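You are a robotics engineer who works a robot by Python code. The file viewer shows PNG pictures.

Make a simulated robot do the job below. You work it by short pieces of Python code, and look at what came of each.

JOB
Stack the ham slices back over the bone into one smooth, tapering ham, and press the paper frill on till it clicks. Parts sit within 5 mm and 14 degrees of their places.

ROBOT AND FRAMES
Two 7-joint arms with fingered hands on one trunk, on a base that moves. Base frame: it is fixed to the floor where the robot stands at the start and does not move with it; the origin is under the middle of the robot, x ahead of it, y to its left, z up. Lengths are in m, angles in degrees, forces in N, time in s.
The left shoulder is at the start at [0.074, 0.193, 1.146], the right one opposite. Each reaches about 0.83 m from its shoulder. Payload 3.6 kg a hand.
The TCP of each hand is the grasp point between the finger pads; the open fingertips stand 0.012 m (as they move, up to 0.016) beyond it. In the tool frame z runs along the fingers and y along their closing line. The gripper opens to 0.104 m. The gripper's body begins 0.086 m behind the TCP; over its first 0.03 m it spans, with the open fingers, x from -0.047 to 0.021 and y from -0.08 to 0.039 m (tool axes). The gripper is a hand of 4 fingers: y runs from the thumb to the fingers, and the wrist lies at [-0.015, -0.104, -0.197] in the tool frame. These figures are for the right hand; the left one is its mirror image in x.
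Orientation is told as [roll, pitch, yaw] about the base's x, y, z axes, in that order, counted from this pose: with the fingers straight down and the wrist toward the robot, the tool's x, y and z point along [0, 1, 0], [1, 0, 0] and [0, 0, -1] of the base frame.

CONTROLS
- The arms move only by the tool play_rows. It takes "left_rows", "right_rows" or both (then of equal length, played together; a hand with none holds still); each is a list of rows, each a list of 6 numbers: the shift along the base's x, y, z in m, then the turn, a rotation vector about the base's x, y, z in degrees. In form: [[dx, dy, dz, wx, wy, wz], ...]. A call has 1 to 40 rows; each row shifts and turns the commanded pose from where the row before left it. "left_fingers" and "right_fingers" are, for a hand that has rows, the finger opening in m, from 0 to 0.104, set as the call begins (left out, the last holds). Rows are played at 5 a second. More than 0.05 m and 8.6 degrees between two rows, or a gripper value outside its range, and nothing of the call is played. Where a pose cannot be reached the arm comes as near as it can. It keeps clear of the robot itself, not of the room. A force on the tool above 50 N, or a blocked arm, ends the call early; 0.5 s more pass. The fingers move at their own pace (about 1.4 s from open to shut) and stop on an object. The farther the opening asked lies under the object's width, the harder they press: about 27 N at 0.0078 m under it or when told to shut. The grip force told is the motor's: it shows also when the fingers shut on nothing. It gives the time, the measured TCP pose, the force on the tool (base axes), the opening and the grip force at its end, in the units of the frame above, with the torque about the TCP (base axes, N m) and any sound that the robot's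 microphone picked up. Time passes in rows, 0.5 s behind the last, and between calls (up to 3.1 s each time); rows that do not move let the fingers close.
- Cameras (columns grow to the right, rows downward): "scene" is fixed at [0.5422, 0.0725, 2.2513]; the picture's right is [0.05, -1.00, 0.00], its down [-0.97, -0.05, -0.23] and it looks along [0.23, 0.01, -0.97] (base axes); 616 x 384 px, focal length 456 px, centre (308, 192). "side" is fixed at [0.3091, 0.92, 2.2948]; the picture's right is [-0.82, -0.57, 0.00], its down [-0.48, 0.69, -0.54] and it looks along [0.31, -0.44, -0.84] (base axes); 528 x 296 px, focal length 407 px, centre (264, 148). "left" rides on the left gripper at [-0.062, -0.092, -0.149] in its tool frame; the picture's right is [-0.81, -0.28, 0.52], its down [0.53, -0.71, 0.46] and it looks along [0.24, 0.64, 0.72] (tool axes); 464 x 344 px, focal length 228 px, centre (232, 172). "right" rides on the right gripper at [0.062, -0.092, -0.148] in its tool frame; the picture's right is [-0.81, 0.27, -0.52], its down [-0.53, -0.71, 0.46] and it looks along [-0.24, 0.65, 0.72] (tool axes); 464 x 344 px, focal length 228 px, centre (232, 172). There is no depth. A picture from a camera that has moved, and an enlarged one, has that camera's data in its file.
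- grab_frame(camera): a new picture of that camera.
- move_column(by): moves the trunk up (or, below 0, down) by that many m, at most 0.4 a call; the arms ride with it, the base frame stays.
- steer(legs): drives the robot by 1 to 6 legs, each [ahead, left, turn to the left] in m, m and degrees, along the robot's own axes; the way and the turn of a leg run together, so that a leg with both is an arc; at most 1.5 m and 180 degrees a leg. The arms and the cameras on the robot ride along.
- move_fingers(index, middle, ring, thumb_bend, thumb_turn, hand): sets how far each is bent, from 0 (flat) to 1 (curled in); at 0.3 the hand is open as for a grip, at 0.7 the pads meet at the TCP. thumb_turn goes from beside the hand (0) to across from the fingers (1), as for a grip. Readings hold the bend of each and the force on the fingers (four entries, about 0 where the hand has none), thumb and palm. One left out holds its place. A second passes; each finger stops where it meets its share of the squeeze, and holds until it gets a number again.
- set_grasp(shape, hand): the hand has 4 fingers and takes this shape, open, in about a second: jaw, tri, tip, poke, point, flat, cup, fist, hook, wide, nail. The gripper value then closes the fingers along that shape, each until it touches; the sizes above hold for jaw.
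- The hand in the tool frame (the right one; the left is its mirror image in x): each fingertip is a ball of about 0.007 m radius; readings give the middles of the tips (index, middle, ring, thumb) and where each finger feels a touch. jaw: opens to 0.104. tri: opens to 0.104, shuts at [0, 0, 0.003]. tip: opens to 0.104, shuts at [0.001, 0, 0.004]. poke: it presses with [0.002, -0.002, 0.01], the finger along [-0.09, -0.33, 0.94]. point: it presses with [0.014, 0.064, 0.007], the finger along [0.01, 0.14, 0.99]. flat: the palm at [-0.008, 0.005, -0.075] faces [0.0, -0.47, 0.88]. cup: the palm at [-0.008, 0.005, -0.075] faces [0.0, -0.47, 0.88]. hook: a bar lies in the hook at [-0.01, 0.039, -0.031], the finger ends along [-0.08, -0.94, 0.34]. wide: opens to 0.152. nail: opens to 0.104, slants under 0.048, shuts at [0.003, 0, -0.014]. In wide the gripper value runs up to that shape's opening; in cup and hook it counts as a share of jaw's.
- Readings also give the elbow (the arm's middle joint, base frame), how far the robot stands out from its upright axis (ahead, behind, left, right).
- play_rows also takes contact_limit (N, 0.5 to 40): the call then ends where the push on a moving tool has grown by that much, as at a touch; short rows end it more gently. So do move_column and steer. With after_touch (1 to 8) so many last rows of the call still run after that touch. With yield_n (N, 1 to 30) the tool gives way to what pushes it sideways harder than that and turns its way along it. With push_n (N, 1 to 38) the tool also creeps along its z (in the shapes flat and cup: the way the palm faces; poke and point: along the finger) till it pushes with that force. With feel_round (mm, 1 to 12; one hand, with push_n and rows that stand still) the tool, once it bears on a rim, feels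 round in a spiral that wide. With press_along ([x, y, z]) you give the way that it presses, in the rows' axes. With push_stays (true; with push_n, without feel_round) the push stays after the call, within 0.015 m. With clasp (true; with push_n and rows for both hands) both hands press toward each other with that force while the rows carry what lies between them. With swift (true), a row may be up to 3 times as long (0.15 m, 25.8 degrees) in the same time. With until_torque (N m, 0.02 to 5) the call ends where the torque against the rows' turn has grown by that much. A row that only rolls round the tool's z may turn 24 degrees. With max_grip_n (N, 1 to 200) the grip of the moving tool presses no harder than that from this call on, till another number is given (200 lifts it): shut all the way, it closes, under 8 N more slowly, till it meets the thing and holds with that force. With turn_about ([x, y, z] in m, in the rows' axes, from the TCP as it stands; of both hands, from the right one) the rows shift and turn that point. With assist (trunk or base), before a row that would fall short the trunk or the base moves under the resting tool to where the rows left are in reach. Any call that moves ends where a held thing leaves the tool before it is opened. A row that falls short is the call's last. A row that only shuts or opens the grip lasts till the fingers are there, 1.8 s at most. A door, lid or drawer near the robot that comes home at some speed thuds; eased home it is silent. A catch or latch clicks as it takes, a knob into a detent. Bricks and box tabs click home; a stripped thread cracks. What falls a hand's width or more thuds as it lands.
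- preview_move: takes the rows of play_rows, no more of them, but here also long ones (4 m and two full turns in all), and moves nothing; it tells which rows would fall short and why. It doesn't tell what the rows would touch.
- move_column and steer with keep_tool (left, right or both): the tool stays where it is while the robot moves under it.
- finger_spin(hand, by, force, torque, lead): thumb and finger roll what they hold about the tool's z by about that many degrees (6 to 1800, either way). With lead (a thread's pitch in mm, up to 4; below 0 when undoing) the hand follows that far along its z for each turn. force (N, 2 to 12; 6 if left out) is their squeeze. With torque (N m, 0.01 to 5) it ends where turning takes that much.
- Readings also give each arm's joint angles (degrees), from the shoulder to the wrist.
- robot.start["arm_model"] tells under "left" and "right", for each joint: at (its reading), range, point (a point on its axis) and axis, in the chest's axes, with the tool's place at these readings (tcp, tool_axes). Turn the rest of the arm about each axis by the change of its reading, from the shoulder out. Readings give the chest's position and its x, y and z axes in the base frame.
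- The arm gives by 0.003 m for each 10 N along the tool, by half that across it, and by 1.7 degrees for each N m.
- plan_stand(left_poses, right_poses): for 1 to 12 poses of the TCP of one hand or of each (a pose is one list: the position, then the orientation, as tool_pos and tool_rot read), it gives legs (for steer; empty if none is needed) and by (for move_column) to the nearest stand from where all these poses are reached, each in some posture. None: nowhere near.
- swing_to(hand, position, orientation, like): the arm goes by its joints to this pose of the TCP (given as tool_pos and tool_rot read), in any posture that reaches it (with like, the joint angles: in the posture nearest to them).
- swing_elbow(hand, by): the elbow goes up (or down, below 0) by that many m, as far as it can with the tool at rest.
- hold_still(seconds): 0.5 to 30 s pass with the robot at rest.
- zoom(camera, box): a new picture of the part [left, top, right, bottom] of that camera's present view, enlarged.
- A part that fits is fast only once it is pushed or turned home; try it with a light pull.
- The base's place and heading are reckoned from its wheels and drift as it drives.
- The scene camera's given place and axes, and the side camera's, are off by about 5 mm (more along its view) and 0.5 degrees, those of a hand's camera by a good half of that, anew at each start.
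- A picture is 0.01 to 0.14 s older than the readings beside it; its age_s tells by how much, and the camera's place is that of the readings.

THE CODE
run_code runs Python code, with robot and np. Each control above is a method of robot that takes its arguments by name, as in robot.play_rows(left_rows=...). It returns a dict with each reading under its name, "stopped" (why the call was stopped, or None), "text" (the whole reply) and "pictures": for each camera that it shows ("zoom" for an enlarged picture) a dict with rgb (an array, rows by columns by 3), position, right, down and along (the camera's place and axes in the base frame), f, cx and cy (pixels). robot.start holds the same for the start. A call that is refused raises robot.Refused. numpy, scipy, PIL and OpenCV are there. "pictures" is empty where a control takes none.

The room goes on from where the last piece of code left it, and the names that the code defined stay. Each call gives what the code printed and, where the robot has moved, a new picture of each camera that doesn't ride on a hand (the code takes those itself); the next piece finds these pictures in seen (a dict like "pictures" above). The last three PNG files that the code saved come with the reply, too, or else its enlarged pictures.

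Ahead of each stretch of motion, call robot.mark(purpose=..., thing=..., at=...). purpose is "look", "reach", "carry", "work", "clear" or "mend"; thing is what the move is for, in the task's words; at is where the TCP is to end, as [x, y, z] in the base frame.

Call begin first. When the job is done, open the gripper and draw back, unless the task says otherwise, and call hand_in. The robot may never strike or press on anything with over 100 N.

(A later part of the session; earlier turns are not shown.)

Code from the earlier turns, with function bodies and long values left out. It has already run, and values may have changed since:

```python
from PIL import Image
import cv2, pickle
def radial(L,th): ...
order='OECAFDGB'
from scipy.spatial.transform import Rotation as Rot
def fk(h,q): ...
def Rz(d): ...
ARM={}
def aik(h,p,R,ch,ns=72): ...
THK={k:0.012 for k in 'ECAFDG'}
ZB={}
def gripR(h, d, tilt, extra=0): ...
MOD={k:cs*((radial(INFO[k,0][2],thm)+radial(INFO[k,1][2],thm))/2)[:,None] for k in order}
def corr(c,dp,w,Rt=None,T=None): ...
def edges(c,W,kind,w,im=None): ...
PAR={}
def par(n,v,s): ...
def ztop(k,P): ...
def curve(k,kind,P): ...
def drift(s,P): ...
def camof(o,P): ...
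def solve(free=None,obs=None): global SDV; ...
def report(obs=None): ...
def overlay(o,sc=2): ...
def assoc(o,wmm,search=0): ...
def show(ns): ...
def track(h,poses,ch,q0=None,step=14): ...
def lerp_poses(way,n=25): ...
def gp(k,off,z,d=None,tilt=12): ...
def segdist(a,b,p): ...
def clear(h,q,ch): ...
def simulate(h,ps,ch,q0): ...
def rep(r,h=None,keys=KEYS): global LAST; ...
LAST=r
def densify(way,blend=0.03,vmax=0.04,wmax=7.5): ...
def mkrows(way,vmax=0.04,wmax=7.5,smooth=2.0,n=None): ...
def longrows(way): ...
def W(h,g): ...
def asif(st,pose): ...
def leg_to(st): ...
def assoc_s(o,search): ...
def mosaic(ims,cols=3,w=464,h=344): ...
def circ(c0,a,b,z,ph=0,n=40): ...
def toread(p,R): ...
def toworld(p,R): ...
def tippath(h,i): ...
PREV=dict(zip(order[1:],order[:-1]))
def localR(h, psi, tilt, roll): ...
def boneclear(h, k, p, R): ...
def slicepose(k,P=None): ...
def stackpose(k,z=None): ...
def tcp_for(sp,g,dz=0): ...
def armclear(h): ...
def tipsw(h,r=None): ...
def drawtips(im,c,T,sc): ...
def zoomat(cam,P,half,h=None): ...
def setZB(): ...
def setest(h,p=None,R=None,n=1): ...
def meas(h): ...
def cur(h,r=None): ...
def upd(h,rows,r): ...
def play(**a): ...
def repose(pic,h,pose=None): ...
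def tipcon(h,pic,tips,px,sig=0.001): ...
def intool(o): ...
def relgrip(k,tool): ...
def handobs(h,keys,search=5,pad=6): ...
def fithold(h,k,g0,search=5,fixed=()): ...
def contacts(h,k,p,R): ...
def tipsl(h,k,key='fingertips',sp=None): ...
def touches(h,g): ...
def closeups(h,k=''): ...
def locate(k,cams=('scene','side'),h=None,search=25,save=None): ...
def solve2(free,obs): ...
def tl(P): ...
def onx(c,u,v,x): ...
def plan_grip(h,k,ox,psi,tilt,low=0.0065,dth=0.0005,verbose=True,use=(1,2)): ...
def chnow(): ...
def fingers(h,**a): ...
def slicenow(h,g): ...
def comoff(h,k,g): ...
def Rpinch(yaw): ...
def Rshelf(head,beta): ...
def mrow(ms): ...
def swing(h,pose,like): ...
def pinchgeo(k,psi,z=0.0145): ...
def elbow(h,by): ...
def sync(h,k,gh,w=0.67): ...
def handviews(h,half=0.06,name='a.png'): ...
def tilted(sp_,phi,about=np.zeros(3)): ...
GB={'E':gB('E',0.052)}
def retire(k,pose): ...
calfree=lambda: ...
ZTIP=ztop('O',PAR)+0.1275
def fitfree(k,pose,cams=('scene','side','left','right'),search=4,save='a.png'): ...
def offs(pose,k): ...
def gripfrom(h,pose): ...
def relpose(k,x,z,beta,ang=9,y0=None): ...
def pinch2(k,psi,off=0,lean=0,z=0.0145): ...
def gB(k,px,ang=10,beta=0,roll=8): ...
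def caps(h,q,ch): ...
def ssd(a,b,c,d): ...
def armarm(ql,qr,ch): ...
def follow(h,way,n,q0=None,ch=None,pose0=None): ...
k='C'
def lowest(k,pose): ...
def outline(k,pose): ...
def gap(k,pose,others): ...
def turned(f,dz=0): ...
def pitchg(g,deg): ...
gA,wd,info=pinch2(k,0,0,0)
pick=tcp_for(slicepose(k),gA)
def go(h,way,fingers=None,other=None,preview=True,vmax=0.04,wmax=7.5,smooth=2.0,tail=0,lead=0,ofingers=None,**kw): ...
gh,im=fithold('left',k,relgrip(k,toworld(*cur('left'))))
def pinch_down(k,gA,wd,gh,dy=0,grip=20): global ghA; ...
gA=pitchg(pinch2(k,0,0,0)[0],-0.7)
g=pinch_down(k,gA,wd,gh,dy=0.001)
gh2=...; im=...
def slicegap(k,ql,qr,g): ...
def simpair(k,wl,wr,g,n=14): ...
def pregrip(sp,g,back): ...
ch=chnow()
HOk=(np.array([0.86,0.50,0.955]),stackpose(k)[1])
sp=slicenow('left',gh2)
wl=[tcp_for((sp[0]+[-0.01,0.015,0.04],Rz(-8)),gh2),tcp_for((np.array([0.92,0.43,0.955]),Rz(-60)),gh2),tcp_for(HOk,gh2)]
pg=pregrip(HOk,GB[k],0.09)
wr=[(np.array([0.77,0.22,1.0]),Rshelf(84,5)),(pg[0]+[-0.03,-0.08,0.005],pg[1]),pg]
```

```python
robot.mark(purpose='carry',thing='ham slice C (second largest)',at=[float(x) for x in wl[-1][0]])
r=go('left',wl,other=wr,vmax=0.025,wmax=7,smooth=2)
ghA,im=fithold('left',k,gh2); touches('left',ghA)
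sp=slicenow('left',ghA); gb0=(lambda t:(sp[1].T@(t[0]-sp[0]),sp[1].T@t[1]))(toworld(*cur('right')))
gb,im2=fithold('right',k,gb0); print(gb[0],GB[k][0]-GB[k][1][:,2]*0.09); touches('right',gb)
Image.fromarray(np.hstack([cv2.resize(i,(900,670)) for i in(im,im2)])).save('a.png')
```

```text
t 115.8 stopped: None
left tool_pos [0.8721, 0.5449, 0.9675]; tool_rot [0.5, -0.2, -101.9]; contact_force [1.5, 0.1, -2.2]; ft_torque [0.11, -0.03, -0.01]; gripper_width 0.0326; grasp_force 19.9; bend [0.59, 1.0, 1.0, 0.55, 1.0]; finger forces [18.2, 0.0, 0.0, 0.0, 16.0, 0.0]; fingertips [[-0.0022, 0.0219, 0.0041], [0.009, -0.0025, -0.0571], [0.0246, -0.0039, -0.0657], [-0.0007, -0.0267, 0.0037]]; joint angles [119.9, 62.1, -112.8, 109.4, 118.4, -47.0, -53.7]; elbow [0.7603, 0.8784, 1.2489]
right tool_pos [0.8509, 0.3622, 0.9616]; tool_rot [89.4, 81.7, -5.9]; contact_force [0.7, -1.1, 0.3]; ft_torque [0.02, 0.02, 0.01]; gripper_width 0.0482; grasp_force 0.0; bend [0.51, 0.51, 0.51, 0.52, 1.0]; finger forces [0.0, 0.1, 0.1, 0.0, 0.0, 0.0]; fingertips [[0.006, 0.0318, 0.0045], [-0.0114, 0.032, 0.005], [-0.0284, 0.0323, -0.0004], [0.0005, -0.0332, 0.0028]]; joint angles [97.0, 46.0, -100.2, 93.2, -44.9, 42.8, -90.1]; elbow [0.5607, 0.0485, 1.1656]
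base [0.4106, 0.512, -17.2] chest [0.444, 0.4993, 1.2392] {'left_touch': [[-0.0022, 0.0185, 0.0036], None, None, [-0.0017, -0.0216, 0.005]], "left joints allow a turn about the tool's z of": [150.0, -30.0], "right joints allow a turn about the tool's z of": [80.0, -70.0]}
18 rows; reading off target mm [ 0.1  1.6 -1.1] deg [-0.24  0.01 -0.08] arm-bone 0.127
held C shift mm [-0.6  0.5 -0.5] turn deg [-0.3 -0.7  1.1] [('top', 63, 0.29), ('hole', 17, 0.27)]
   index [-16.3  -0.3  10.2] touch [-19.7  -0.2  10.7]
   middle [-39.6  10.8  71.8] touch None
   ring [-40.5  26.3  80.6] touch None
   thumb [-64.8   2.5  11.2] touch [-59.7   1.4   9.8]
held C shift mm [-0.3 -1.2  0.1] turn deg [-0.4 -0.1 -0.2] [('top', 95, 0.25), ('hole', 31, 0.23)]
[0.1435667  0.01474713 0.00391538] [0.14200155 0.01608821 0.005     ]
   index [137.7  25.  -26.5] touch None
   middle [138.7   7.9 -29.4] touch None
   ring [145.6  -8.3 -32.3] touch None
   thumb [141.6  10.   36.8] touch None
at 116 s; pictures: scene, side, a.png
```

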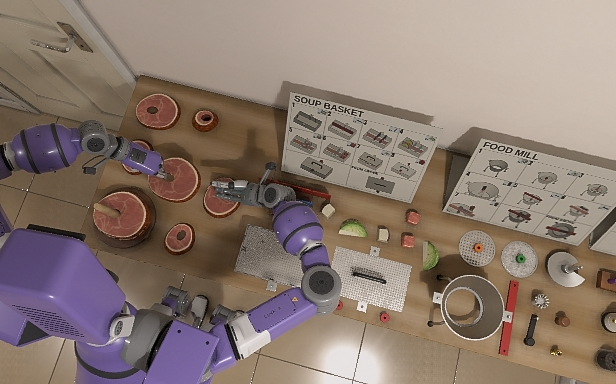

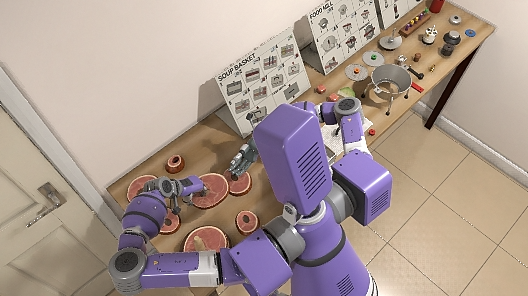

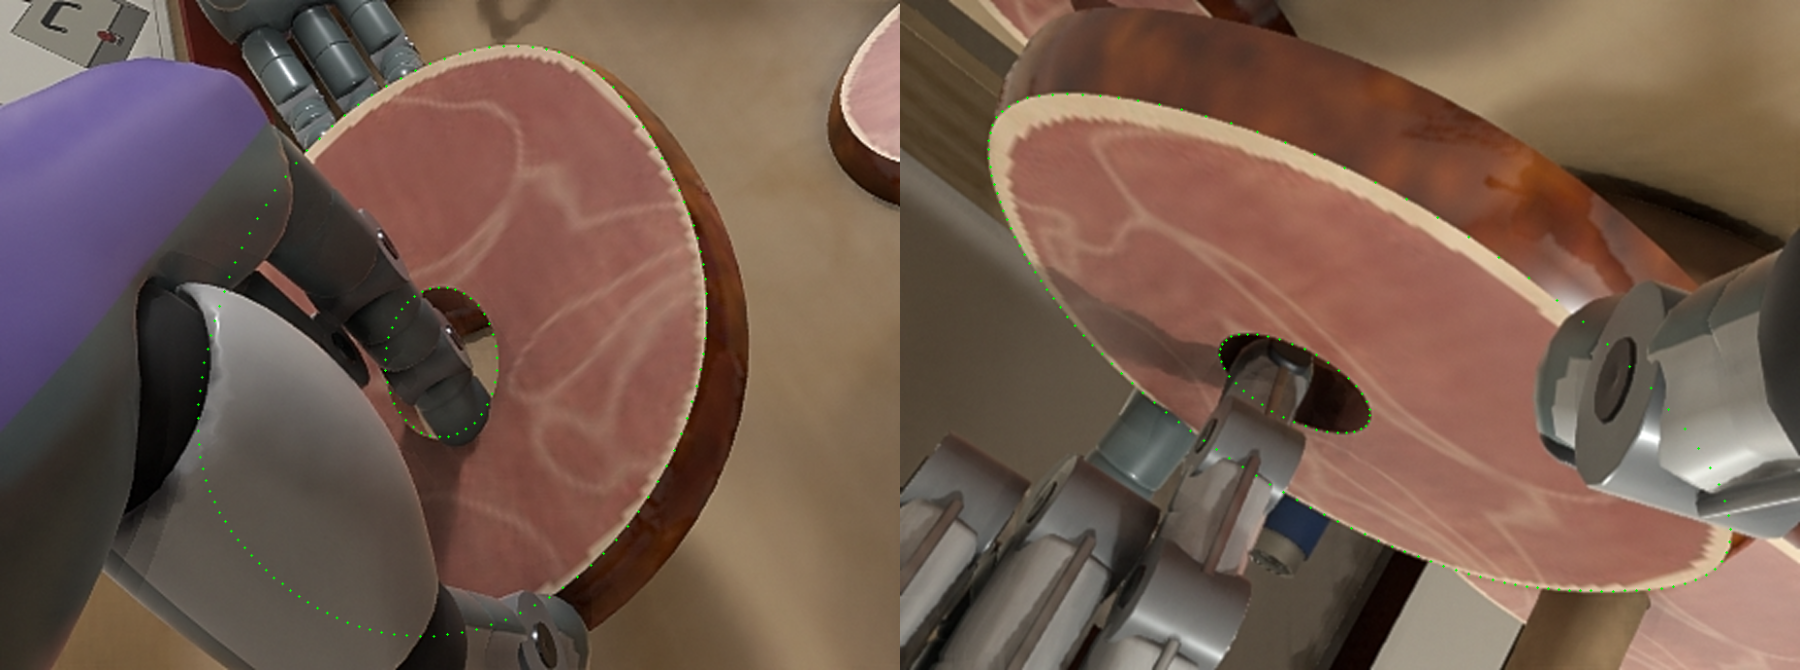

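```python
def take(k,gb,grip=25,op=0.032):
    """gb: right tool in the slice frame now"""
    p,R=cur('right'); Rs=R@gb[1].T; ps=p-Rs@gb[0]; tgt=(ps+Rs@GB[k][0],Rs@GB[k][1])
    robot.mark(purpose='reach',thing='ham slice '+k+' (hand-over)',at=[float(x) for x in tgt[0]])
    r=go('right',[tgt],fingers=op,vmax=0.022,smooth=1.5)
    r=play(right_rows=[[0]*6]*5,right_fingers=0.0,max_grip_n=grip)
    g,im=fithold('right',k,GB[k],search=6); touches('right',g); Image.fromarray(im).save('a.png'); return g
gC=take(k,gb)
```

```text
t 117.3 stopped: None
right tool_pos [0.8608, 0.4545, 0.9617]; tool_rot [85.5, 82.7, -9.2]; contact_force [0.9, -0.1, -0.5]; ft_torque [-0.05, 0.0, -0.01]; gripper_width 0.032; grasp_force 0.0; bend [0.58, 0.58, 0.57, 0.58, 1.0]; finger forces [0.0, 0.0, 0.0, 0.1, 0.0, 0.0]; fingertips [[0.0064, 0.0227, 0.0041], [-0.0104, 0.0229, 0.0034], [-0.0285, 0.0243, 0.0], [0.0, -0.024, 0.0024]]; joint angles [100.9, 34.6, -105.8, 95.6, -49.3, 32.6, -77.9]; elbow [0.6158, 0.0852, 1.1727]
base [0.4106, 0.512, -17.2] chest [0.4451, 0.4988, 1.2399] {'left_touch': [[-0.0002, 0.0182, 0.0037], None, None, [-0.0035, -0.0223, 0.0049]], "right joints allow a turn about the tool's z of": [90.0, -180.0]}
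6 rows; reading off target mm [2.1 0.4 1.5] deg [ 0.16 -0.02 -0.28] arm-bone 0.335
t 119.4 stopped: None
right tool_pos [0.8604, 0.4544, 0.9615]; tool_rot [85.3, 82.8, -9.4]; contact_force [0.1, -1.5, 0.3]; ft_torque [-0.03, 0.0, -0.01]; gripper_width 0.0053; grasp_force 25.3; bend [0.68, 0.7, 0.7, 0.66, 1.0]; finger forces [14.4, 5.4, 3.3, 0.0, 22.5, 0.0]; fingertips [[0.0088, 0.0097, 0.0043], [-0.0103, 0.0079, 0.0026], [-0.0272, 0.0063, 0.0001], [0.0007, -0.0122, 0.0025]]; joint angles [100.9, 34.6, -105.8, 95.6, -49.3, 32.7, -77.9]; elbow [0.6158, 0.0852, 1.1727]
base [0.4106, 0.512, -17.2] chest [0.4451, 0.4989, 1.2399] {'left_mean force': [0.05, 0.23, -1.55], 'left_touch': [[-0.0017, 0.018, 0.0042], None, None, [-0.0015, -0.0221, 0.005]], 'right_mean force': [-0.19, -0.11, 0.06], 'right_touch': [[0.0088, 0.0061, 0.0041], [-0.0102, 0.0028, 0.0033], [-0.0264, 0.0021, 0.0002], [0.0013, -0.0068, 0.0034]], "right joints allow a turn about the tool's z of": [90.0, -180.0]}
held C shift mm [0.2 0.5 0.3] turn deg [ 2.4 -0.7  1.3] [('top', 82, 0.26), ('hole', 27, 0.26)]
   index [47.3 14.5 -4.9] touch [47.5 14.2 -1.3]
   middle [50.5 -4.5 -5. ] touch [49.9 -4.9  0.1]
   ring [ 54.4 -21.2  -5.1] touch [ 54.3 -20.8  -0.9]
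   thumb [50.2  4.5 16.1] touch [49.1  5.5 10.8]
at 119 s; pictures: scene, side, a.png
```

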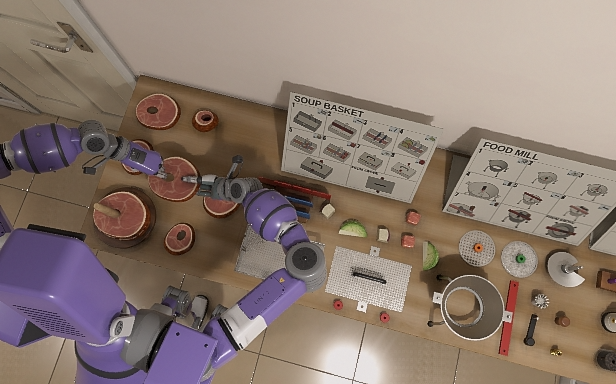

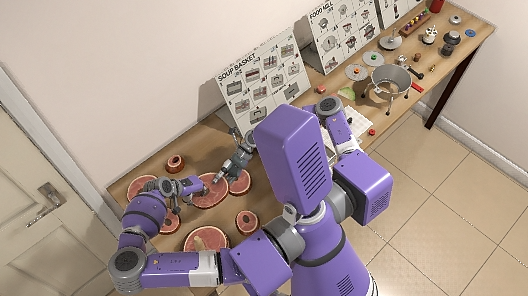

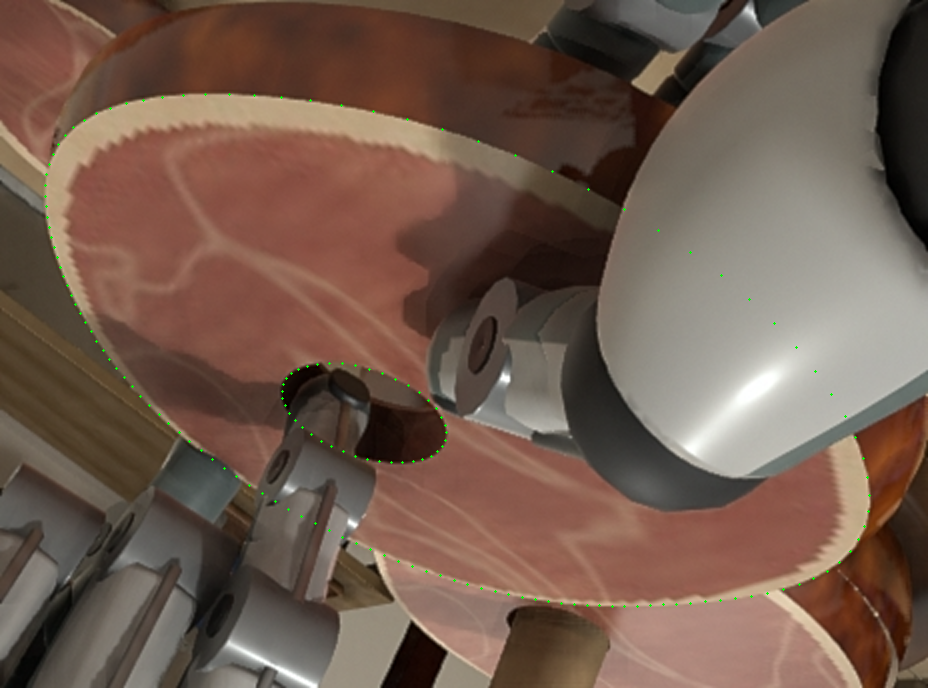

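```python
def pairrows(wl,wr,ll,lr,vl=0.03,vr=0.025,wl_=7.5,wr_=6,sl=1.5,sr=2):
    z=[[0]*6]; a=z*ll+mkrows([cur('left')]+wl,vl,wl_,sl); b=z*lr+mkrows([cur('right')]+wr,vr,wr_,sr); n=max(len(a),len(b))
    return a+z*(n-len(a)),b+z*(n-len(b))
def track(h,rows):
    q=np.array(LAST[h+'_joint angles']); p,R=cur(h); out=[]; ch=chnow()
    for w in rows:
        p=p+w[:3]; R=Rot.from_rotvec(np.radians(w[3:])).as_matrix()@R; Q,el,mg=aik(h,p,R,ch,ns=180)
        if not len(Q): out.append((q,-99,p,R)); continue
        c=np.linalg.norm(Q-q,axis=1)+np.maximum(0,15-mg)*1.5; j=np.argmin(c); q=Q[j]; out.append((q,mg[j],p,R))
    return out
def simrows(a,b,k,g):
    ch=chnow()
    for (ql,ml,pl,Rl),(qr,mr,pr,Rr) in zip(track('left',a),track('right',b)):
        t=toworld(pr,Rr); Rs=t[1]@g[1].T; ps=t[0]-Rs@g[0]; O_=outline(k,(ps,Rs)); D_=np.vstack([ps+(O_-ps)*f for f in(.3,.65,1)])+[0,0,THK[k]]
        d=min((round(float(segdist(c[1],c[2],D_))-c[3],3),c[0]) for c in caps('left',ql,ch))
        print(ql.round(),round(ml),qr.round(),round(mr),'arms',armarm(ql,qr,ch)[0],'Lbone',round(clear('left',ql,ch)[0],3),'L-slice',d,'rim-bone',round(float(np.linalg.norm(O_[:,:2]-PAR['O'][:2],axis=1).min()),3),'z',round(O_[:,2].min()-ZTIP,3))
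def playpair(a,b,**kw):
    t=robot.preview_move(left_rows=a,right_rows=b)['text']
    if not t.startswith('every row'): print('NOT PLAYED',t); return None
    r=play(left_rows=a,right_rows=b,**kw); print('arm-bone',round(armclear('left'),3)); return r
kn='A'; gAn,wdn,_=pinch2(kn,0,0,22); gAn=pitchg(gAn,-0.7); print(wdn)
hov=tcp_for(slicepose(kn),gAn,0.03)
p0,R0_=cur('left')
wl=[(p0+[0,0.002,0.035],R0_),(p0+[0.08,0.04,0.045],R0_),(hov[0]+[-0.03,-0.01,0.04],hov[1]),hov]
top=tcp_for(stackpose(k,ZTIP+0.010),gC); pr,Rr=cur('right')
wr=[(np.r_[pr[:2]+[-0.015,0.01],top[0][2]-0.01],Rr),(np.r_[(pr[:2]+top[0][:2])/2,top[0][2]+0.012],top[1]),(top[0]+[0.005,-0.01,0.006],top[1]),top]
a,b=pairrows(wl,wr,2,7); simrows(a,b,k,gC)
```

```text
0.0375
[ 121.   62. -113.  110.  119.  -47.  -54.] 34 [ 102.   35. -107.   96.  -48.   32.  -78.] 40 arms 0.033 Lbone 0.128 L-slice (-0.015, 'fing') rim-bone 0.134 z -0.078
[ 121.   62. -113.  110.  119.  -47.  -54.] 34 [ 102.   35. -107.   96.  -48.   32.  -78.] 40 arms 0.033 Lbone 0.128 L-slice (-0.015, 'fing') rim-bone 0.134 z -0.078
[ 121.   63. -112.  110.  118.  -49.  -53.] 34 [ 102.   35. -107.   96.  -48.   32.  -78.] 40 arms 0.036 Lbone 0.135 L-slice (-0.006, 'fing') rim-bone 0.134 z -0.078
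[ 123.   63. -111.  109.  120.  -51.  -53.] 35 [ 102.   35. -107.   96.  -48.   32.  -78.] 40 arms 0.045 Lbone 0.151 L-slice (0.014, 'fing') rim-bone 0.134 z -0.078
[ 122.   63. -109.  104.  123.  -55.  -57.] 38 [ 102.   35. -107.   96.  -48.   32.  -78.] 40 arms 0.065 Lbone 0.167 L-slice (0.023, 'fing') rim-bone 0.134 z -0.078
[ 122.   62. -108.   98.  126.  -58.  -62.] 38 [ 102.   35. -107.   96.  -48.   32.  -78.] 40 arms 0.088 Lbone 0.18 L-slice (0.037, 'fing') rim-bone 0.134 z -0.078
[ 121.   60. -107.   91.  128.  -61.  -67.] 36 [ 102.   35. -107.   96.  -48.   32.  -78.] 40 arms 0.114 Lbone 0.19 L-slice (0.056, 'fing') rim-bone 0.134 z -0.078
[ 119.   60. -107.   87.  128.  -59.  -71.] 36 [ 102.   35. -107.   97.  -49.   32.  -78.] 40 arms 0.135 Lbone 0.19 L-slice (0.07, 'fing') rim-bone 0.133 z -0.072
[ 117.   61. -106.   84.  127.  -56.  -75.] 37 [ 105.   36. -107.  100.  -50.   32.  -74.] 40 arms 0.151 Lbone 0.188 L-slice (0.085, 'fing') rim-bone 0.129 z -0.055
[ 114.   61. -105.   81.  127.  -53.  -79.] 37 [ 108.   37. -107.  103.  -51.   32.  -70.] 40 arms 0.17 Lbone 0.185 L-slice (0.101, 'fing') rim-bone 0.124 z -0.032
[ 111.   60. -104.   77.  127.  -49.  -84.] 37 [ 111.   37. -107.  106.  -52.   31.  -66.] 38 arms 0.194 Lbone 0.182 L-slice (0.122, 'fing') rim-bone 0.115 z -0.011
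[ 108.   60. -102.   73.  128.  -46.  -89.] 36 [ 113.   36. -108.  109.  -54.   29.  -61.] 35 arms 0.214 Lbone 0.178 L-slice (0.147, 'fing') rim-bone 0.099 z 0.002
[103.  57. -98.  66. 130. -46. -95.] 34 [ 115.   35. -110.  113.  -57.   25.  -54.] 31 arms 0.235 Lbone 0.168 L-slice (0.164, 'cam') rim-bone 0.076 z 0.009
[  99.   53.  -95.   57.  132.  -48. -101.] 32 [ 119.   32. -114.  116.  -60.   19.  -47.] 28 arms 0.229 Lbone 0.151 L-slice (0.15, 'fore') rim-bone 0.053 z 0.017
[  98.   51.  -95.   53.  134.  -49. -103.] 30 [ 124.   27. -119.  119.  -60.   12.  -42.] 25 arms 0.204 Lbone 0.144 L-slice (0.132, 'fore') rim-bone 0.03 z 0.02
[  98.   51.  -95.   53.  134.  -49. -103.] 30 [ 130.   21. -126.  121.  -58.    3.  -40.] 21 arms 0.183 Lbone 0.144 L-slice (0.12, 'fore') rim-bone 0.007 z 0.02
[  98.   51.  -95.   53.  134.  -49. -103.] 30 [ 135.   14. -130.  123.  -55.   -5.  -37.] 17 arms 0.162 Lbone 0.144 L-slice (0.11, 'fore') rim-bone 0.018 z 0.018
[  98.   51.  -95.   53.  134.  -49. -103.] 30 [ 138.    8. -133.  125.  -50.  -12.  -38.] 14 arms 0.144 Lbone 0.144 L-slice (0.1, 'upper') rim-bone 0.041 z 0.016
[  98.   51.  -95.   53.  134.  -49. -103.] 30 [ 140.    4. -134.  125.  -46.  -16.  -39.] 13 arms 0.132 Lbone 0.144 L-slice (0.095, 'upper') rim-bone 0.057 z 0.012
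[  98.   51.  -95.   53.  134.  -49. -103.] 30 [ 140.    3. -134.  125.  -44.  -17.  -40.] 13 arms 0.13 Lbone 0.144 L-slice (0.095, 'upper') rim-bone 0.059 z 0.01
at 119 s; pictures: none, as the robot has not moved
```

```python
def overbone(k,g,h=0.014):
    top=tcp_for(stackpose(k,ZTIP+h),g); pr,Rr=cur('right')
    return [(np.r_[pr[:2]+[-0.015,0.01],top[0][2]-0.01],Rr),(np.r_[(pr[:2]+top[0][:2])/2,top[0][2]+0.010],top[1]),(top[0]+[0.005,-0.01,0.005],top[1]),top]
wr=overbone(k,gC); a,b=pairrows(wl,wr,2,6)
robot.mark(purpose='carry',thing='ham slice C (second largest)',at=[float(x) for x in wr[-1][0]])
r=playpair(a,b,left_fingers=0.052)
if r:
    g2,im=fithold('right',k,gC,search=8); pf=fitfree(k,slicenow('right',g2),cams=('scene','side','right')); print(offs(pf,k))
```

```text
t 124.7 stopped: None
left tool_pos [1.1093, 0.6588, 0.9021]; tool_rot [22.2, -0.9, -93.4]; contact_force [0.3, -0.9, 0.1]; ft_torque [0.01, 0.0, -0.02]; gripper_width 0.0529; grasp_force 0.0; bend [0.49, 0.93, 0.95, 0.5, 1.0]; finger forces [0.0, 0.0, 0.0, 0.0, 0.0, 0.1]; fingertips [[0.0009, 0.0337, 0.0037], [0.0082, -0.0039, -0.0476], [0.0251, -0.0065, -0.0551], [0.0, -0.0348, 0.0029]]; joint angles [99.4, 51.0, -99.0, 52.8, 138.5, -48.0, -105.4]; elbow [0.7863, 0.8308, 1.1819]
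right tool_pos [0.7487, 0.6188, 1.0496]; tool_rot [99.1, 84.2, 2.8]; contact_force [0.6, 0.0, -1.7]; ft_torque [-0.06, -0.01, 0.01]; gripper_width 0.0051; grasp_force 24.8; bend [0.69, 0.7, 0.7, 0.67, 1.0]; finger forces [15.0, 6.1, 5.1, 0.0, 24.4, 0.0]; fingertips [[0.0084, 0.0095, 0.0026], [-0.0108, 0.008, 0.0031], [-0.0271, 0.0064, 0.0018], [0.0007, -0.0122, 0.0025]]; joint angles [139.9, 2.5, -133.8, 125.0, -47.0, -16.2, -37.4]; elbow [0.681, 0.2328, 1.3671]
base [0.4106, 0.512, -17.2] chest [0.4433, 0.4996, 1.2414] {'right_touch': [[0.0097, 0.0051, 0.0048], [-0.0109, 0.0038, 0.0041], [-0.0272, 0.0021, 0.001], [0.0005, -0.0079, 0.0025]], "left joints allow a turn about the tool's z of": [30.0, -60.0], "right joints allow a turn about the tool's z of": [250.0, -40.0]}
arm-bone 0.147
held C shift mm [ 0.   4.  -4.5] turn deg [ 1.6 -4.7 -3.3] [('top', 94, 0.25), ('hole', 36, 0.2)]
free C shift [-0.3 -0.3  0. ] [0.1 0.  0.5] [('scene', 'top', 103, 0.24), ('scene', 'hole', 39, 0.24), ('side', 'top', 74, 0.31), ('side', 'hole', 40, 0.39), ('right', 'top', 96, 0.16), ('right', 'hole', 36, 0.16)]
('off bone mm', array([  0.3,   3.6, 125.2]), 'rot', array([ 1.7, -4.7, -2.7]))
at 125 s; pictures: scene, side, a.png
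```

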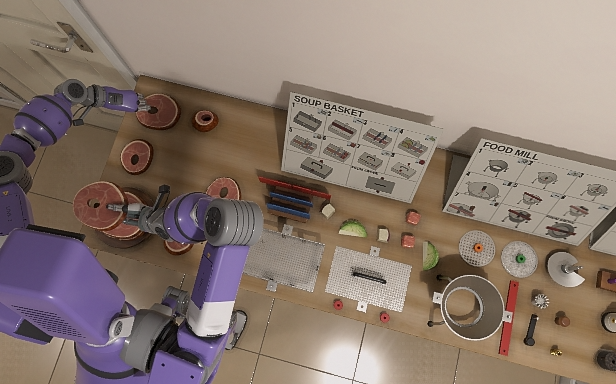

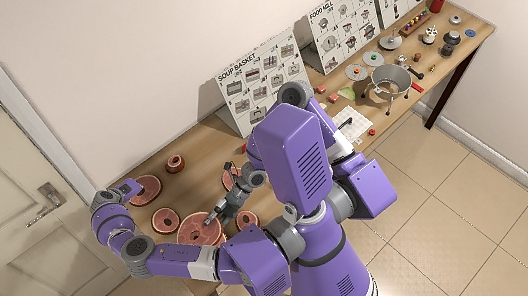

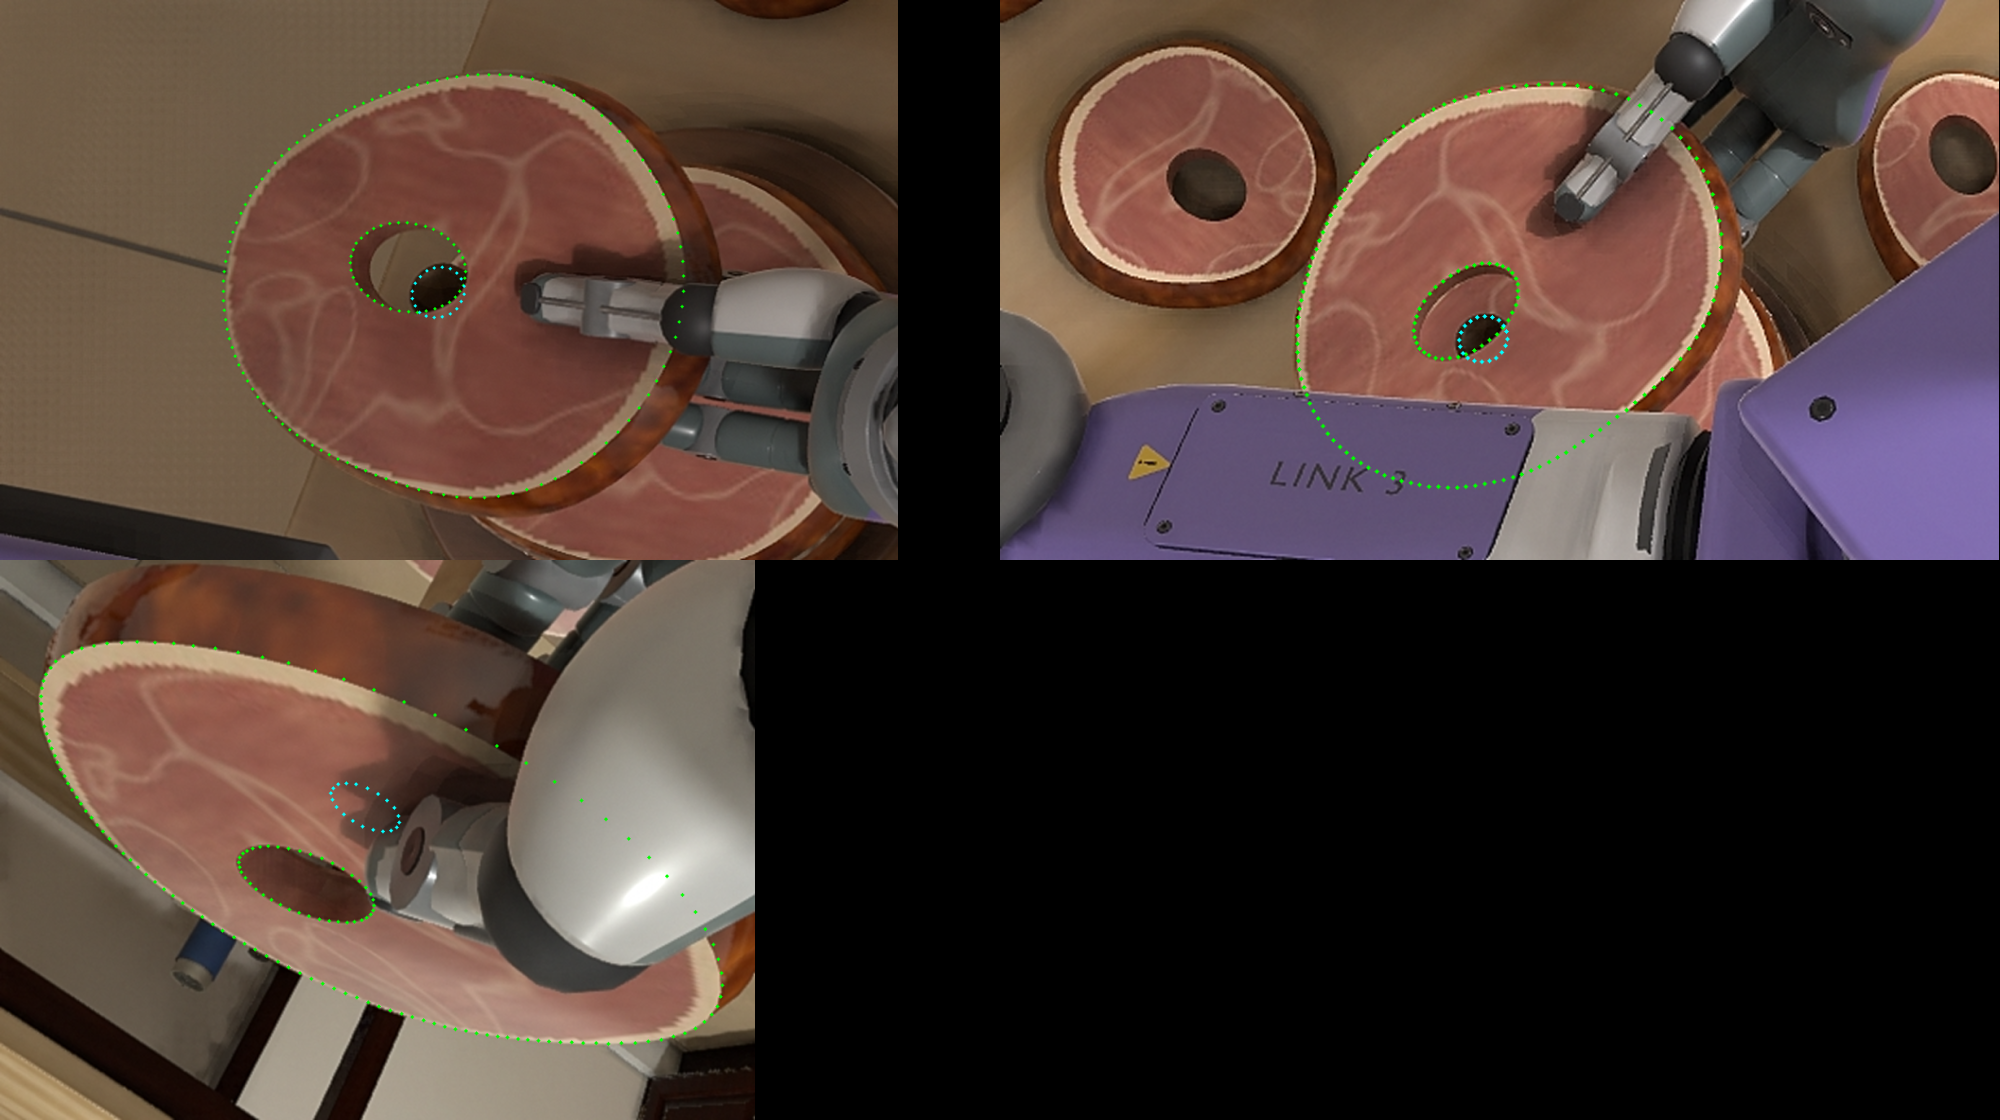

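```python
KN=[((0.006,0.0365,-0.029),0.0098),((-0.011,0.0355,-0.029),0.0098),((-0.028,0.0335,-0.031),0.0098),((0.006,0.026,-0.009),0.009),((-0.011,0.025,-0.009),0.009),((-0.028,0.023,-0.012),0.009),((0.006,0.009,0.004),0.007),((-0.011,0.007,0.004),0.007),((-0.028,0.006,0.0),0.007)]
def fingerclear(k,pose,dy=0):
    """least gap between the backs of the lower fingers and the stack under slice k"""
    tw=toworld(*pose); s0=stackpose(k); out=[]
    for f in range(3):
        for (c0,r0),(c1,r1) in((KN[f],KN[f+3]),(KN[f+3],KN[f+6]),(((KN[f][0][0],0.030,-0.075),0.0105),KN[f])):
            for t in np.linspace(0,1,6):
                c=np.array(c0)*(1-t)+np.array(c1)*t+[0,dy,0]; r_=r0*(1-t)+r1*t; q=(tw[0]+tw[1]@c-s0[0])@s0[1]; th=np.arctan2(q[1],q[0]); rho=np.hypot(q[0],q[1])
                prof=[(0,0)]; kk=k
                while kk!='O': kk=PREV[kk]; prof.append((float(radial(MOD[kk],np.array([th]))[0]),(ZB[order[order.index(kk)+1]] if kk!='O' else ZB['E'])-ZB[k]))
                prof+= [(prof[-1][0]+0.005,0.877-ZB[k]),(0.135,0.877-ZB[k])]; prof=np.array(prof)
                d=min(np.linalg.norm(np.array([rho,q[2]])-(a+np.clip((np.array([rho,q[2]])-a)@(b-a)/((b-a)@(b-a)),0,1)*(b-a))) for a,b in zip(prof[:-1],prof[1:]))
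                out.append(d-r_)
    return round(min(out)*1000,1)
print(order,PREV)
gC=gripfrom('right',pf); print(gC[0]*1000,gC[1].round(3))
def seatway(k,g,phi=12,clr=2.0,yaw=-1.5):
    mid=np.array([0,0,THK[k]/2]); S=lambda z,ph:tcp_for(tilted((stackpose(k,z)[0],stackpose(k)[1]@Rz(yaw)),ph,mid),g)
    hs=[h for h in np.arange(0.0,0.05,0.0005) if all(fingerclear(k,S(ZB[k]+h+e,phi))>=clr for e in(0,0.004,0.009))]; h=hs[0]
    return [S(ZTIP+0.004,0),S(min(ZTIP-0.01,ZB[k]+h+0.035),0),S(ZB[k]+h+0.008,phi*0.8),S(ZB[k]+h,phi)],h
way,h=seatway(k,gC); print(h,[fingerclear(k,w) for w in way])
rel=[relpose(k,x/1000,z/1000,b,ang=4) for x,z,b in [(63,39.5,19),(76,34,25),(86,29,25),(96,22,25),(108,18,25),(130,24,25)]]; print([fingerclear(k,w) for w in rel])
rows=mkrows([cur('right')]+way+rel,0.012,4,0.8); print(len(rows),robot.preview_move(right_rows=rows[:40])['text'])
for q,m,_,_ in track('right',rows)[::2]: print(q.round(),round(m))
```

```text
OECAFDGB {'E': 'O', 'C': 'E', 'A': 'C', 'F': 'A', 'D': 'F', 'G': 'D', 'B': 'G'}
[52.39753988  4.21670676  4.00345501] [[-0.121 -0.109 -0.987]
 [ 0.99   0.065 -0.129]
 [ 0.078 -0.992  0.1  ]]
0.03 [np.float64(74.7), np.float64(20.2), np.float64(6.9), np.float64(2.3)]
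[np.float64(5.8), np.float64(5.3), np.float64(4.5), np.float64(4.1), np.float64(8.7), np.float64(30.6)]
20 every row is in reach
right fingertips at the last pose, as now bent (base frame): [[0.749, 0.539, 0.93], [0.729, 0.542, 0.931], [0.713, 0.543, 0.932], [0.742, 0.549, 0.949]]
[ 136.    5. -133.  124.  -47.  -16.  -41.] 14
[ 129.    6. -133.  122.  -53.  -16.  -41.] 14
[ 126.    5. -135.  120.  -55.  -18.  -42.] 12
[ 125.    3. -137.  118.  -53.  -18.  -43.] 10
[ 131.   -4. -139.  118.  -46.  -16.  -41.] 8
[ 137.   -9. -140.  118.  -38.  -12.  -40.] 7
[ 143.  -13. -140.  118.  -35.   -7.  -35.] 7
[ 147.  -16. -142.  118.  -49.   -5.  -18.] 5
[ 145.  -14. -145.  120.  -44.   -7.  -26.] 2
[ 145.  -11. -147.  122.  -47.   -7.  -27.] 0
at 125 s; pictures: scene, side
```

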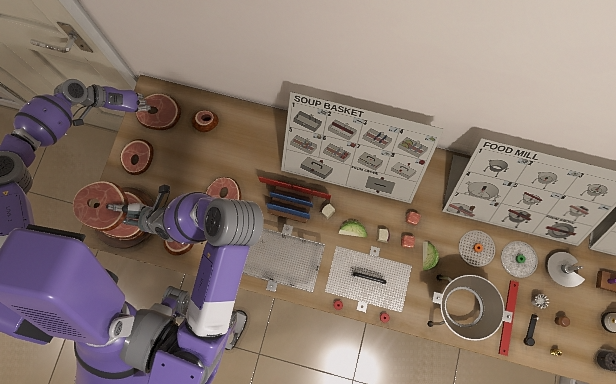

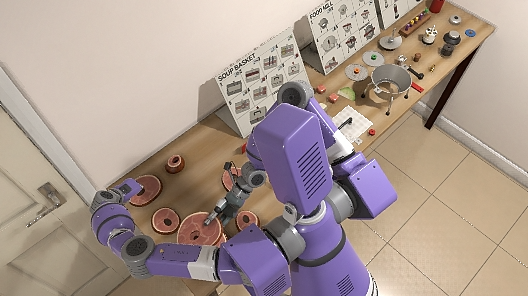

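```python
print(ARM['right']['rg'].round().tolist())
for nm,pose in(('now',cur('right')),('seat',way[-1]),('rel0',rel[0]),('rel',rel[2]),('end',rel[-1])):
    Q,el,mg=aik('right',*pose,chnow(),ns=45); print(nm)
    for q,e,m in zip(Q,el,mg):
        if q[1]<90 and q[0]>60 and q[2]<0: print('  ',q.round(),e.round(2),round(m))
```

```text
139.  125.  -57.  -23.  -22.] [0.67 0.27 1.39] 8
   [ 141.    2. -135.  125.  -49.  -17.  -35.] [0.68 0.24 1.37] 12
   [ 136.    6. -130.  125.  -31.  -13.  -57.] [0.68 0.21 1.35] 17
   [ 130.   10. -125.  125.    1.  -11.  -92.] [0.68 0.19 1.32] 19
   [ 125.   14. -120.  125.   32.  -13. -127.] [0.68 0.17 1.29] 19
   [ 118.   17. -114.  125.   49.  -18. -148.] [0.68 0.16 1.26] 19
   [ 111.   20. -108.  125. -122.   24.   19.] [0.67 0.15 1.22] 19
   [ 104.   21. -101.  125. -118.   30.   11.] [0.66 0.14 1.19] 19
   [  97.   22.  -94.  125. -116.   36.    5.] [0.65 0.14 1.16] 19
   [  90.   22.  -87.  125. -116.   43.    0.] [0.64 0.14 1.12] 19
   [  82.   22.  -80.  125. -116.   50.   -4.] [0.63 0.15 1.09] 19
   [  75.   20.  -74.  125. -117.   56.   -8.] [0.62 0.16 1.06] 19
   [  68.   18.  -67.  125. -118.   63.  -12.] [0.6  0.18 1.03] 19
   [  62.   15.  -61.  125. -120.   69.  -16.] [0.59 0.2  1.01] 19
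   [ 150.   -9. -142.  125.  118.   30.  166.] [0.67 0.3  1.41] 5
   [ 146.   -3. -139.  125.  123.   23.  158.] [0.67 0.27 1.39] 8
   [ 141.    2. -135.  125.  131.   17.  145.] [0.68 0.24 1.37] 12
   [ 136.    6. -130.  125.  149.   13.  123.] [0.68 0.21 1.35] 15
   [ 125.   14. -120.  125. -148.   13.   53.] [0.68 0.17 1.29] 16
   [ 118.   17. -114.  125. -131.   18.   32.] [0.68 0.16 1.26] 19
seat
   [ 105.   15. -113.  117.   59.  -25. -168.] [0.68 0.17 1.18] 4
   [ 77.  20. -86. 117.  62. -50. 170.] [0.62 0.16 1.06] 2
   [ 71.  19. -80. 117.  61. -56. 166.] [0.6  0.17 1.04] 6
   [ 64.  17. -73. 117.  59. -63. 162.] [0.59 0.18 1.01] 10
   [ 139.  -15. -147.  117.  -59.  -26.  -18.] [0.7  0.32 1.35] 0
   [ 135.  -10. -143.  117.  -54.  -20.  -28.] [0.7  0.29 1.33] 4
   [ 131.   -4. -139.  117.  -42.  -14.  -45.] [0.7  0.26 1.32] 8
   [ 127.    0. -135.  117.  -18.  -11.  -73.] [0.7  0.24 1.29] 12
   [ 122.    5. -130.  117.   17.  -11. -112.] [0.7  0.21 1.27] 17
   [ 116.    9. -125.  117.   41.  -14. -141.] [0.7  0.19 1.24] 22
   [ 111.   12. -119.  117.   53.  -19. -157.] [0.69 0.18 1.21] 15
   [ 105.   15. -113.  117. -121.   25.   12.] [0.68 0.17 1.18] 27
   [  98.   17. -107.  117. -118.   31.    5.] [0.67 0.16 1.15] 27
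   [  91.   19. -100.  117. -117.   38.   -1.] [0.65 0.16 1.12] 27
   [  84.   20.  -93.  117. -117.   44.   -6.] [0.64 0.16 1.09] 27
   [  77.   20.  -86.  117. -118.   50.  -10.] [0.62 0.16 1.06] 27
   [  71.   19.  -80.  117. -119.   56.  -14.] [0.6  0.17 1.04] 27
   [  64.   17.  -73.  117. -121.   63.  -18.] [0.59 0.18 1.01] 27
   [ 139.  -15. -147.  117.  121.   26.  162.] [0.7  0.32 1.35] 0
   [ 135.  -10. -143.  117.  126.   20.  152.] [0.7  0.29 1.33] 4
   [ 131.   -4. -139.  117.  138.   14.  135.] [0.7  0.26 1.32] 8
   [ 127.    0. -135.  117.  162.   11.  107.] [0.7  0.24 1.29] 2
   [ 122.    5. -130.  117. -163.   11.   68.] [0.7  0.21 1.27] 1
   [ 116.    9. -125.  117. -139.   14.   39.] [0.7  0.19 1.24] 22
   [ 111.   12. -119.  117. -127.   19.   23.] [0.69 0.18 1.21] 27
rel0
   [ 108.   12. -110.  117.   70.  -40. -168.] [0.69 0.18 1.2 ] 4
   [ 102.   14. -104.  117.   69.  -47. -171.] [0.68 0.18 1.17] 1
   [ 68.  13. -72. 117.  58. -79. 171.] [0.61 0.2  1.03] 1
   [ 62.  10. -67. 117.  55. -84. 167.] [0.6  0.22 1.  ] 5
   [ 149.  -21. -145.  117.  -65.  -16.    1.] [0.67 0.36 1.39] 2
   [ 145.  -16. -142.  117.  -52.  -10.  -16.] [0.68 0.33 1.38] 5
   [ 140.  -11. -138.  117.  -10.   -6.  -62.] [0.69 0.3  1.36] 9
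   [ 136.   -6. -134.  117.   44.   -8. -120.] [0.7  0.27 1.34] 13
   [ 131.   -1. -130.  117.   62.  -14. -143.] [0.7  0.25 1.32] 17
   [ 126.    3. -126.  117.   68.  -20. -153.] [0.7  0.23 1.29] 19
   [ 120.    6. -121.  117.   70.  -27. -159.] [0.7  0.21 1.27] 13
   [ 114.    9. -115.  117.   70.  -34. -164.] [0.7  0.19 1.24] 8
   [ 108.   12. -110.  117. -110.   40.   12.] [0.69 0.18 1.2 ] 27
   [ 102.   14. -104.  117. -111.   47.    9.] [0.68 0.18 1.17] 27
   [  95.   15.  -97.  117. -113.   53.    5.] [0.67 0.17 1.14] 27
   [  88.   15.  -91.  117. -115.   60.    2.] [0.66 0.17 1.11] 27
   [  81.   15.  -85.  117. -117.   66.   -2.] [0.64 0.18 1.08] 27
   [  74.   14.  -79.  117. -119.   72.   -5.] [0.63 0.19 1.05] 27
   [  68.   13.  -72.  117. -122.   79.   -9.] [0.61 0.2  1.03] 27
   [  62.   10.  -67.  117. -125.   84.  -13.] [0.6  0.22 1.  ] 27
   [ 145.  -16. -142.  117.  128.   10.  164.] [0.68 0.33 1.38] 5
   [ 136.   -6. -134.  117. -136.    8.   60.] [0.7  0.27 1.34] 13
   [ 131.   -1. -130.  117. -118.   14.   38.] [0.7  0.25 1.32] 17
   [ 126.    3. -126.  117. -112.   20.   27.] [0.7  0.23 1.29] 21
   [ 120.    6. -121.  117. -110.   27.   21.] [0.7  0.21 1.27] 26
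   [ 114.    9. -115.  117. -110.   34.   16.] [0.7  0.19 1.24] 27
rel
   [ 109.   13. -109.  118.   72.  -46. -169.] [0.69 0.18 1.21] 3
   [ 102.   15. -103.  118.   70.  -53. -172.] [0.68 0.17 1.18] 0
   [ 68.  13. -72. 118.  58. -85. 171.] [0.61 0.2  1.03] 1
   [ 62.  11. -66. 118.  54. -91. 167.] [0.59 0.22 1.  ] 5
   [ 150.  -20. -145.  118.  -67.  -10.    2.] [0.67 0.36 1.39] 2
   [ 145.  -15. -142.  118.  -31.   -4.  -37.] [0.68 0.33 1.38] 5
   [ 141.  -10. -138.  118.   53.   -6. -125.] [0.69 0.3  1.36] 9
   [ 136.   -5. -134.  118.   70.  -12. -147.] [0.69 0.27 1.35] 13
   [ 132.   -0. -130.  118.   74.  -19. -154.] [0.7  0.24 1.32] 17
   [ 126.    4. -125.  118.   75.  -26. -159.] [0.7  0.22 1.3 ] 13
   [ 121.    7. -120.  118.   75.  -33. -163.] [0.7  0.2  1.27] 9
   [ 115.   10. -115.  118.   74.  -40. -166.] [0.69 0.19 1.24] 6
   [ 109.   13. -109.  118. -108.   46.   11.] [0.69 0.18 1.21] 26
   [ 102.   15. -103.  118. -110.   53.    8.] [0.68 0.17 1.18] 26
   [  95.   16.  -97.  118. -112.   60.    5.] [0.67 0.17 1.14] 26
   [  88.   16.  -91.  118. -114.   66.    2.] [0.66 0.17 1.11] 26
   [  81.   16.  -84.  118. -116.   73.   -2.] [0.64 0.18 1.08] 26
   [  75.   15.  -78.  118. -119.   79.   -5.] [0.63 0.19 1.05] 26
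   [  68.   13.  -72.  118. -122.   85.   -9.] [0.61 0.2  1.03] 26
   [  62.   11.  -66.  118. -126.   91.  -13.] [0.59 0.22 1.  ] 24
   [ 145.  -15. -142.  118.  149.    4.  143.] [0.68 0.33 1.38] 5
   [ 141.  -10. -138.  118. -127.    6.   55.] [0.69 0.3  1.36] 9
   [ 136.   -5. -134.  118. -110.   12.   33.] [0.69 0.27 1.35] 13
   [ 132.   -0. -130.  118. -106.   19.   26.] [0.7  0.24 1.32] 17
   [ 126.    4. -125.  118. -105.   26.   21.] [0.7  0.22 1.3 ] 22
   [ 121.    7. -120.  118. -105.   33.   17.] [0.7  0.2  1.27] 26
   [ 115.   10. -115.  118. -106.   40.   14.] [0.69 0.19 1.24] 26
end
   [ 71.  23. -74. 123.  62. -80. 170.] [0.6  0.15 1.05] 2
   [ 65.  21. -67. 123.  59. -86. 166.] [0.58 0.17 1.02] 6
   [ 144.   -9. -146.  123.  -37.   -6.  -38.] [0.68 0.29 1.38] 1
   [ 141.   -3. -142.  123.   37.   -6. -116.] [0.68 0.26 1.36] 5
   [ 136.    2. -138.  123.   64.  -12. -147.] [0.69 0.23 1.34] 9
   [ 131.    7. -134.  123.   71.  -18. -157.] [0.69 0.2  1.32] 13
   [ 126.   12. -128.  123.   73.  -25. -163.] [0.68 0.18 1.29] 9
   [ 121.   15. -123.  123.   74.  -32. -168.] [0.68 0.16 1.27] 4
   [ 114.   19. -117.  123.   73.  -39. -171.] [0.67 0.15 1.24] 1
   [ 108.   22. -110.  123. -108.   46.    6.] [0.66 0.14 1.2 ] 21
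   [ 101.   23. -103.  123. -109.   53.    3.] [0.65 0.13 1.17] 21
   [  94.   25.  -96.  123. -111.   60.   -0.] [0.64 0.13 1.14] 21
   [  86.   25.  -89.  123. -113.   66.   -3.] [0.63 0.13 1.11] 21
   [  79.   24.  -81.  123. -115.   73.   -7.] [0.61 0.14 1.08] 21
   [  71.   23.  -74.  123. -118.   80.  -10.] [0.6  0.15 1.05] 21
   [  65.   21.  -67.  123. -121.   86.  -14.] [0.58 0.17 1.02] 21
   [ 144.   -9. -146.  123.  143.    6.  142.] [0.68 0.29 1.38] 1
   [ 141.   -3. -142.  123. -143.    6.   64.] [0.68 0.26 1.36] 5
   [ 136.    2. -138.  123. -116.   12.   33.] [0.69 0.23 1.34] 9
   [ 131.    7. -134.  123. -109.   18.   23.] [0.69 0.2  1.32] 13
   [ 126.   12. -128.  123. -107.   25.   17.] [0.68 0.18 1.29] 19
   [ 121.   15. -123.  123. -106.   32.   12.] [0.68 0.16 1.27] 21
   [ 114.   19. -117.  123. -107.   39.    9.] [0.67 0.15 1.24] 21
at 125 s; pictures: none, as the robot has not moved
```

```python
robot.mark(purpose='carry',thing='ham slice C (second largest)',at=[float(x) for x in way[-1][0]])
r=go('right',way,vmax=0.0055,wmax=2.5,smooth=0.7,contact_limit=2.5)
pf=fitfree(k,slicenow('right',gC),cams=('scene','side','right')); print(offs(pf,k)); print(fingerclear(k,cur('right')))
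```

```text
t 129.3 stopped: stopped in row 18 (right hand): the force on the tool changed by as much as was asked; the commanded pose now lies on the row's line, as far along as the tool got
right tool_pos [0.7478, 0.6188, 0.9593]; tool_rot [23.5, 83.2, -71.9]; contact_force [0.1, -0.1, -0.2]; ft_torque [-0.16, -0.03, 0.01]; gripper_width 0.005; grasp_force 24.9; bend [0.67, 0.69, 0.71, 0.67, 1.0]; finger forces [14.5, 9.1, 1.5, 0.1, 20.8, 0.1]; fingertips [[0.0027, 0.0115, 0.0038], [-0.0101, 0.009, 0.0043], [-0.0268, 0.0059, -0.0016], [0.0013, -0.0112, 0.0029]]; joint angles [130.8, -2.5, -137.0, 118.0, -33.2, -12.6, -54.0]; elbow [0.7051, 0.2507, 1.3079]
base [0.4106, 0.512, -17.2] chest [0.4462, 0.4988, 1.2368] {'right_touch': [[0.0041, 0.0066, 0.0046], [-0.0091, 0.0044, 0.0039], [-0.0257, 0.0003, -0.0007], [-0.0001, -0.0061, 0.0019]], "right joints allow a turn about the tool's z of": [300.0, -160.0], 'stopped in row 18 (right hand)': "the force on the tool changed by as much as was asked; the commanded pose now lies on the row's line, as far along as the tool got"}
  (estimate reset; reading-command mm [ 1.3 -0.1 -0.8] [-0.   0.2 -0.2] )
18 rows; reading off target mm [ 1.3 -0.1 -0.8] deg [-0.03  0.24 -0.15] arm-bone 0.164
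free C shift [-3.   0.9 -0.3] [-7.7  0.7 -0.8] [('scene', 'top', 109, 0.12), ('scene', 'hole', 27, 0.35), ('side', 'top', 50, 0.16), ('right', 'top', 90, 0.27), ('right', 'hole', 25, 0.5)]
('off bone mm', array([ 0.8, -1.7, 29. ]), 'rot', array([ -8. , -11.3,  -3.2]))
1.6
at 129 s; pictures: scene, side, a.png
```

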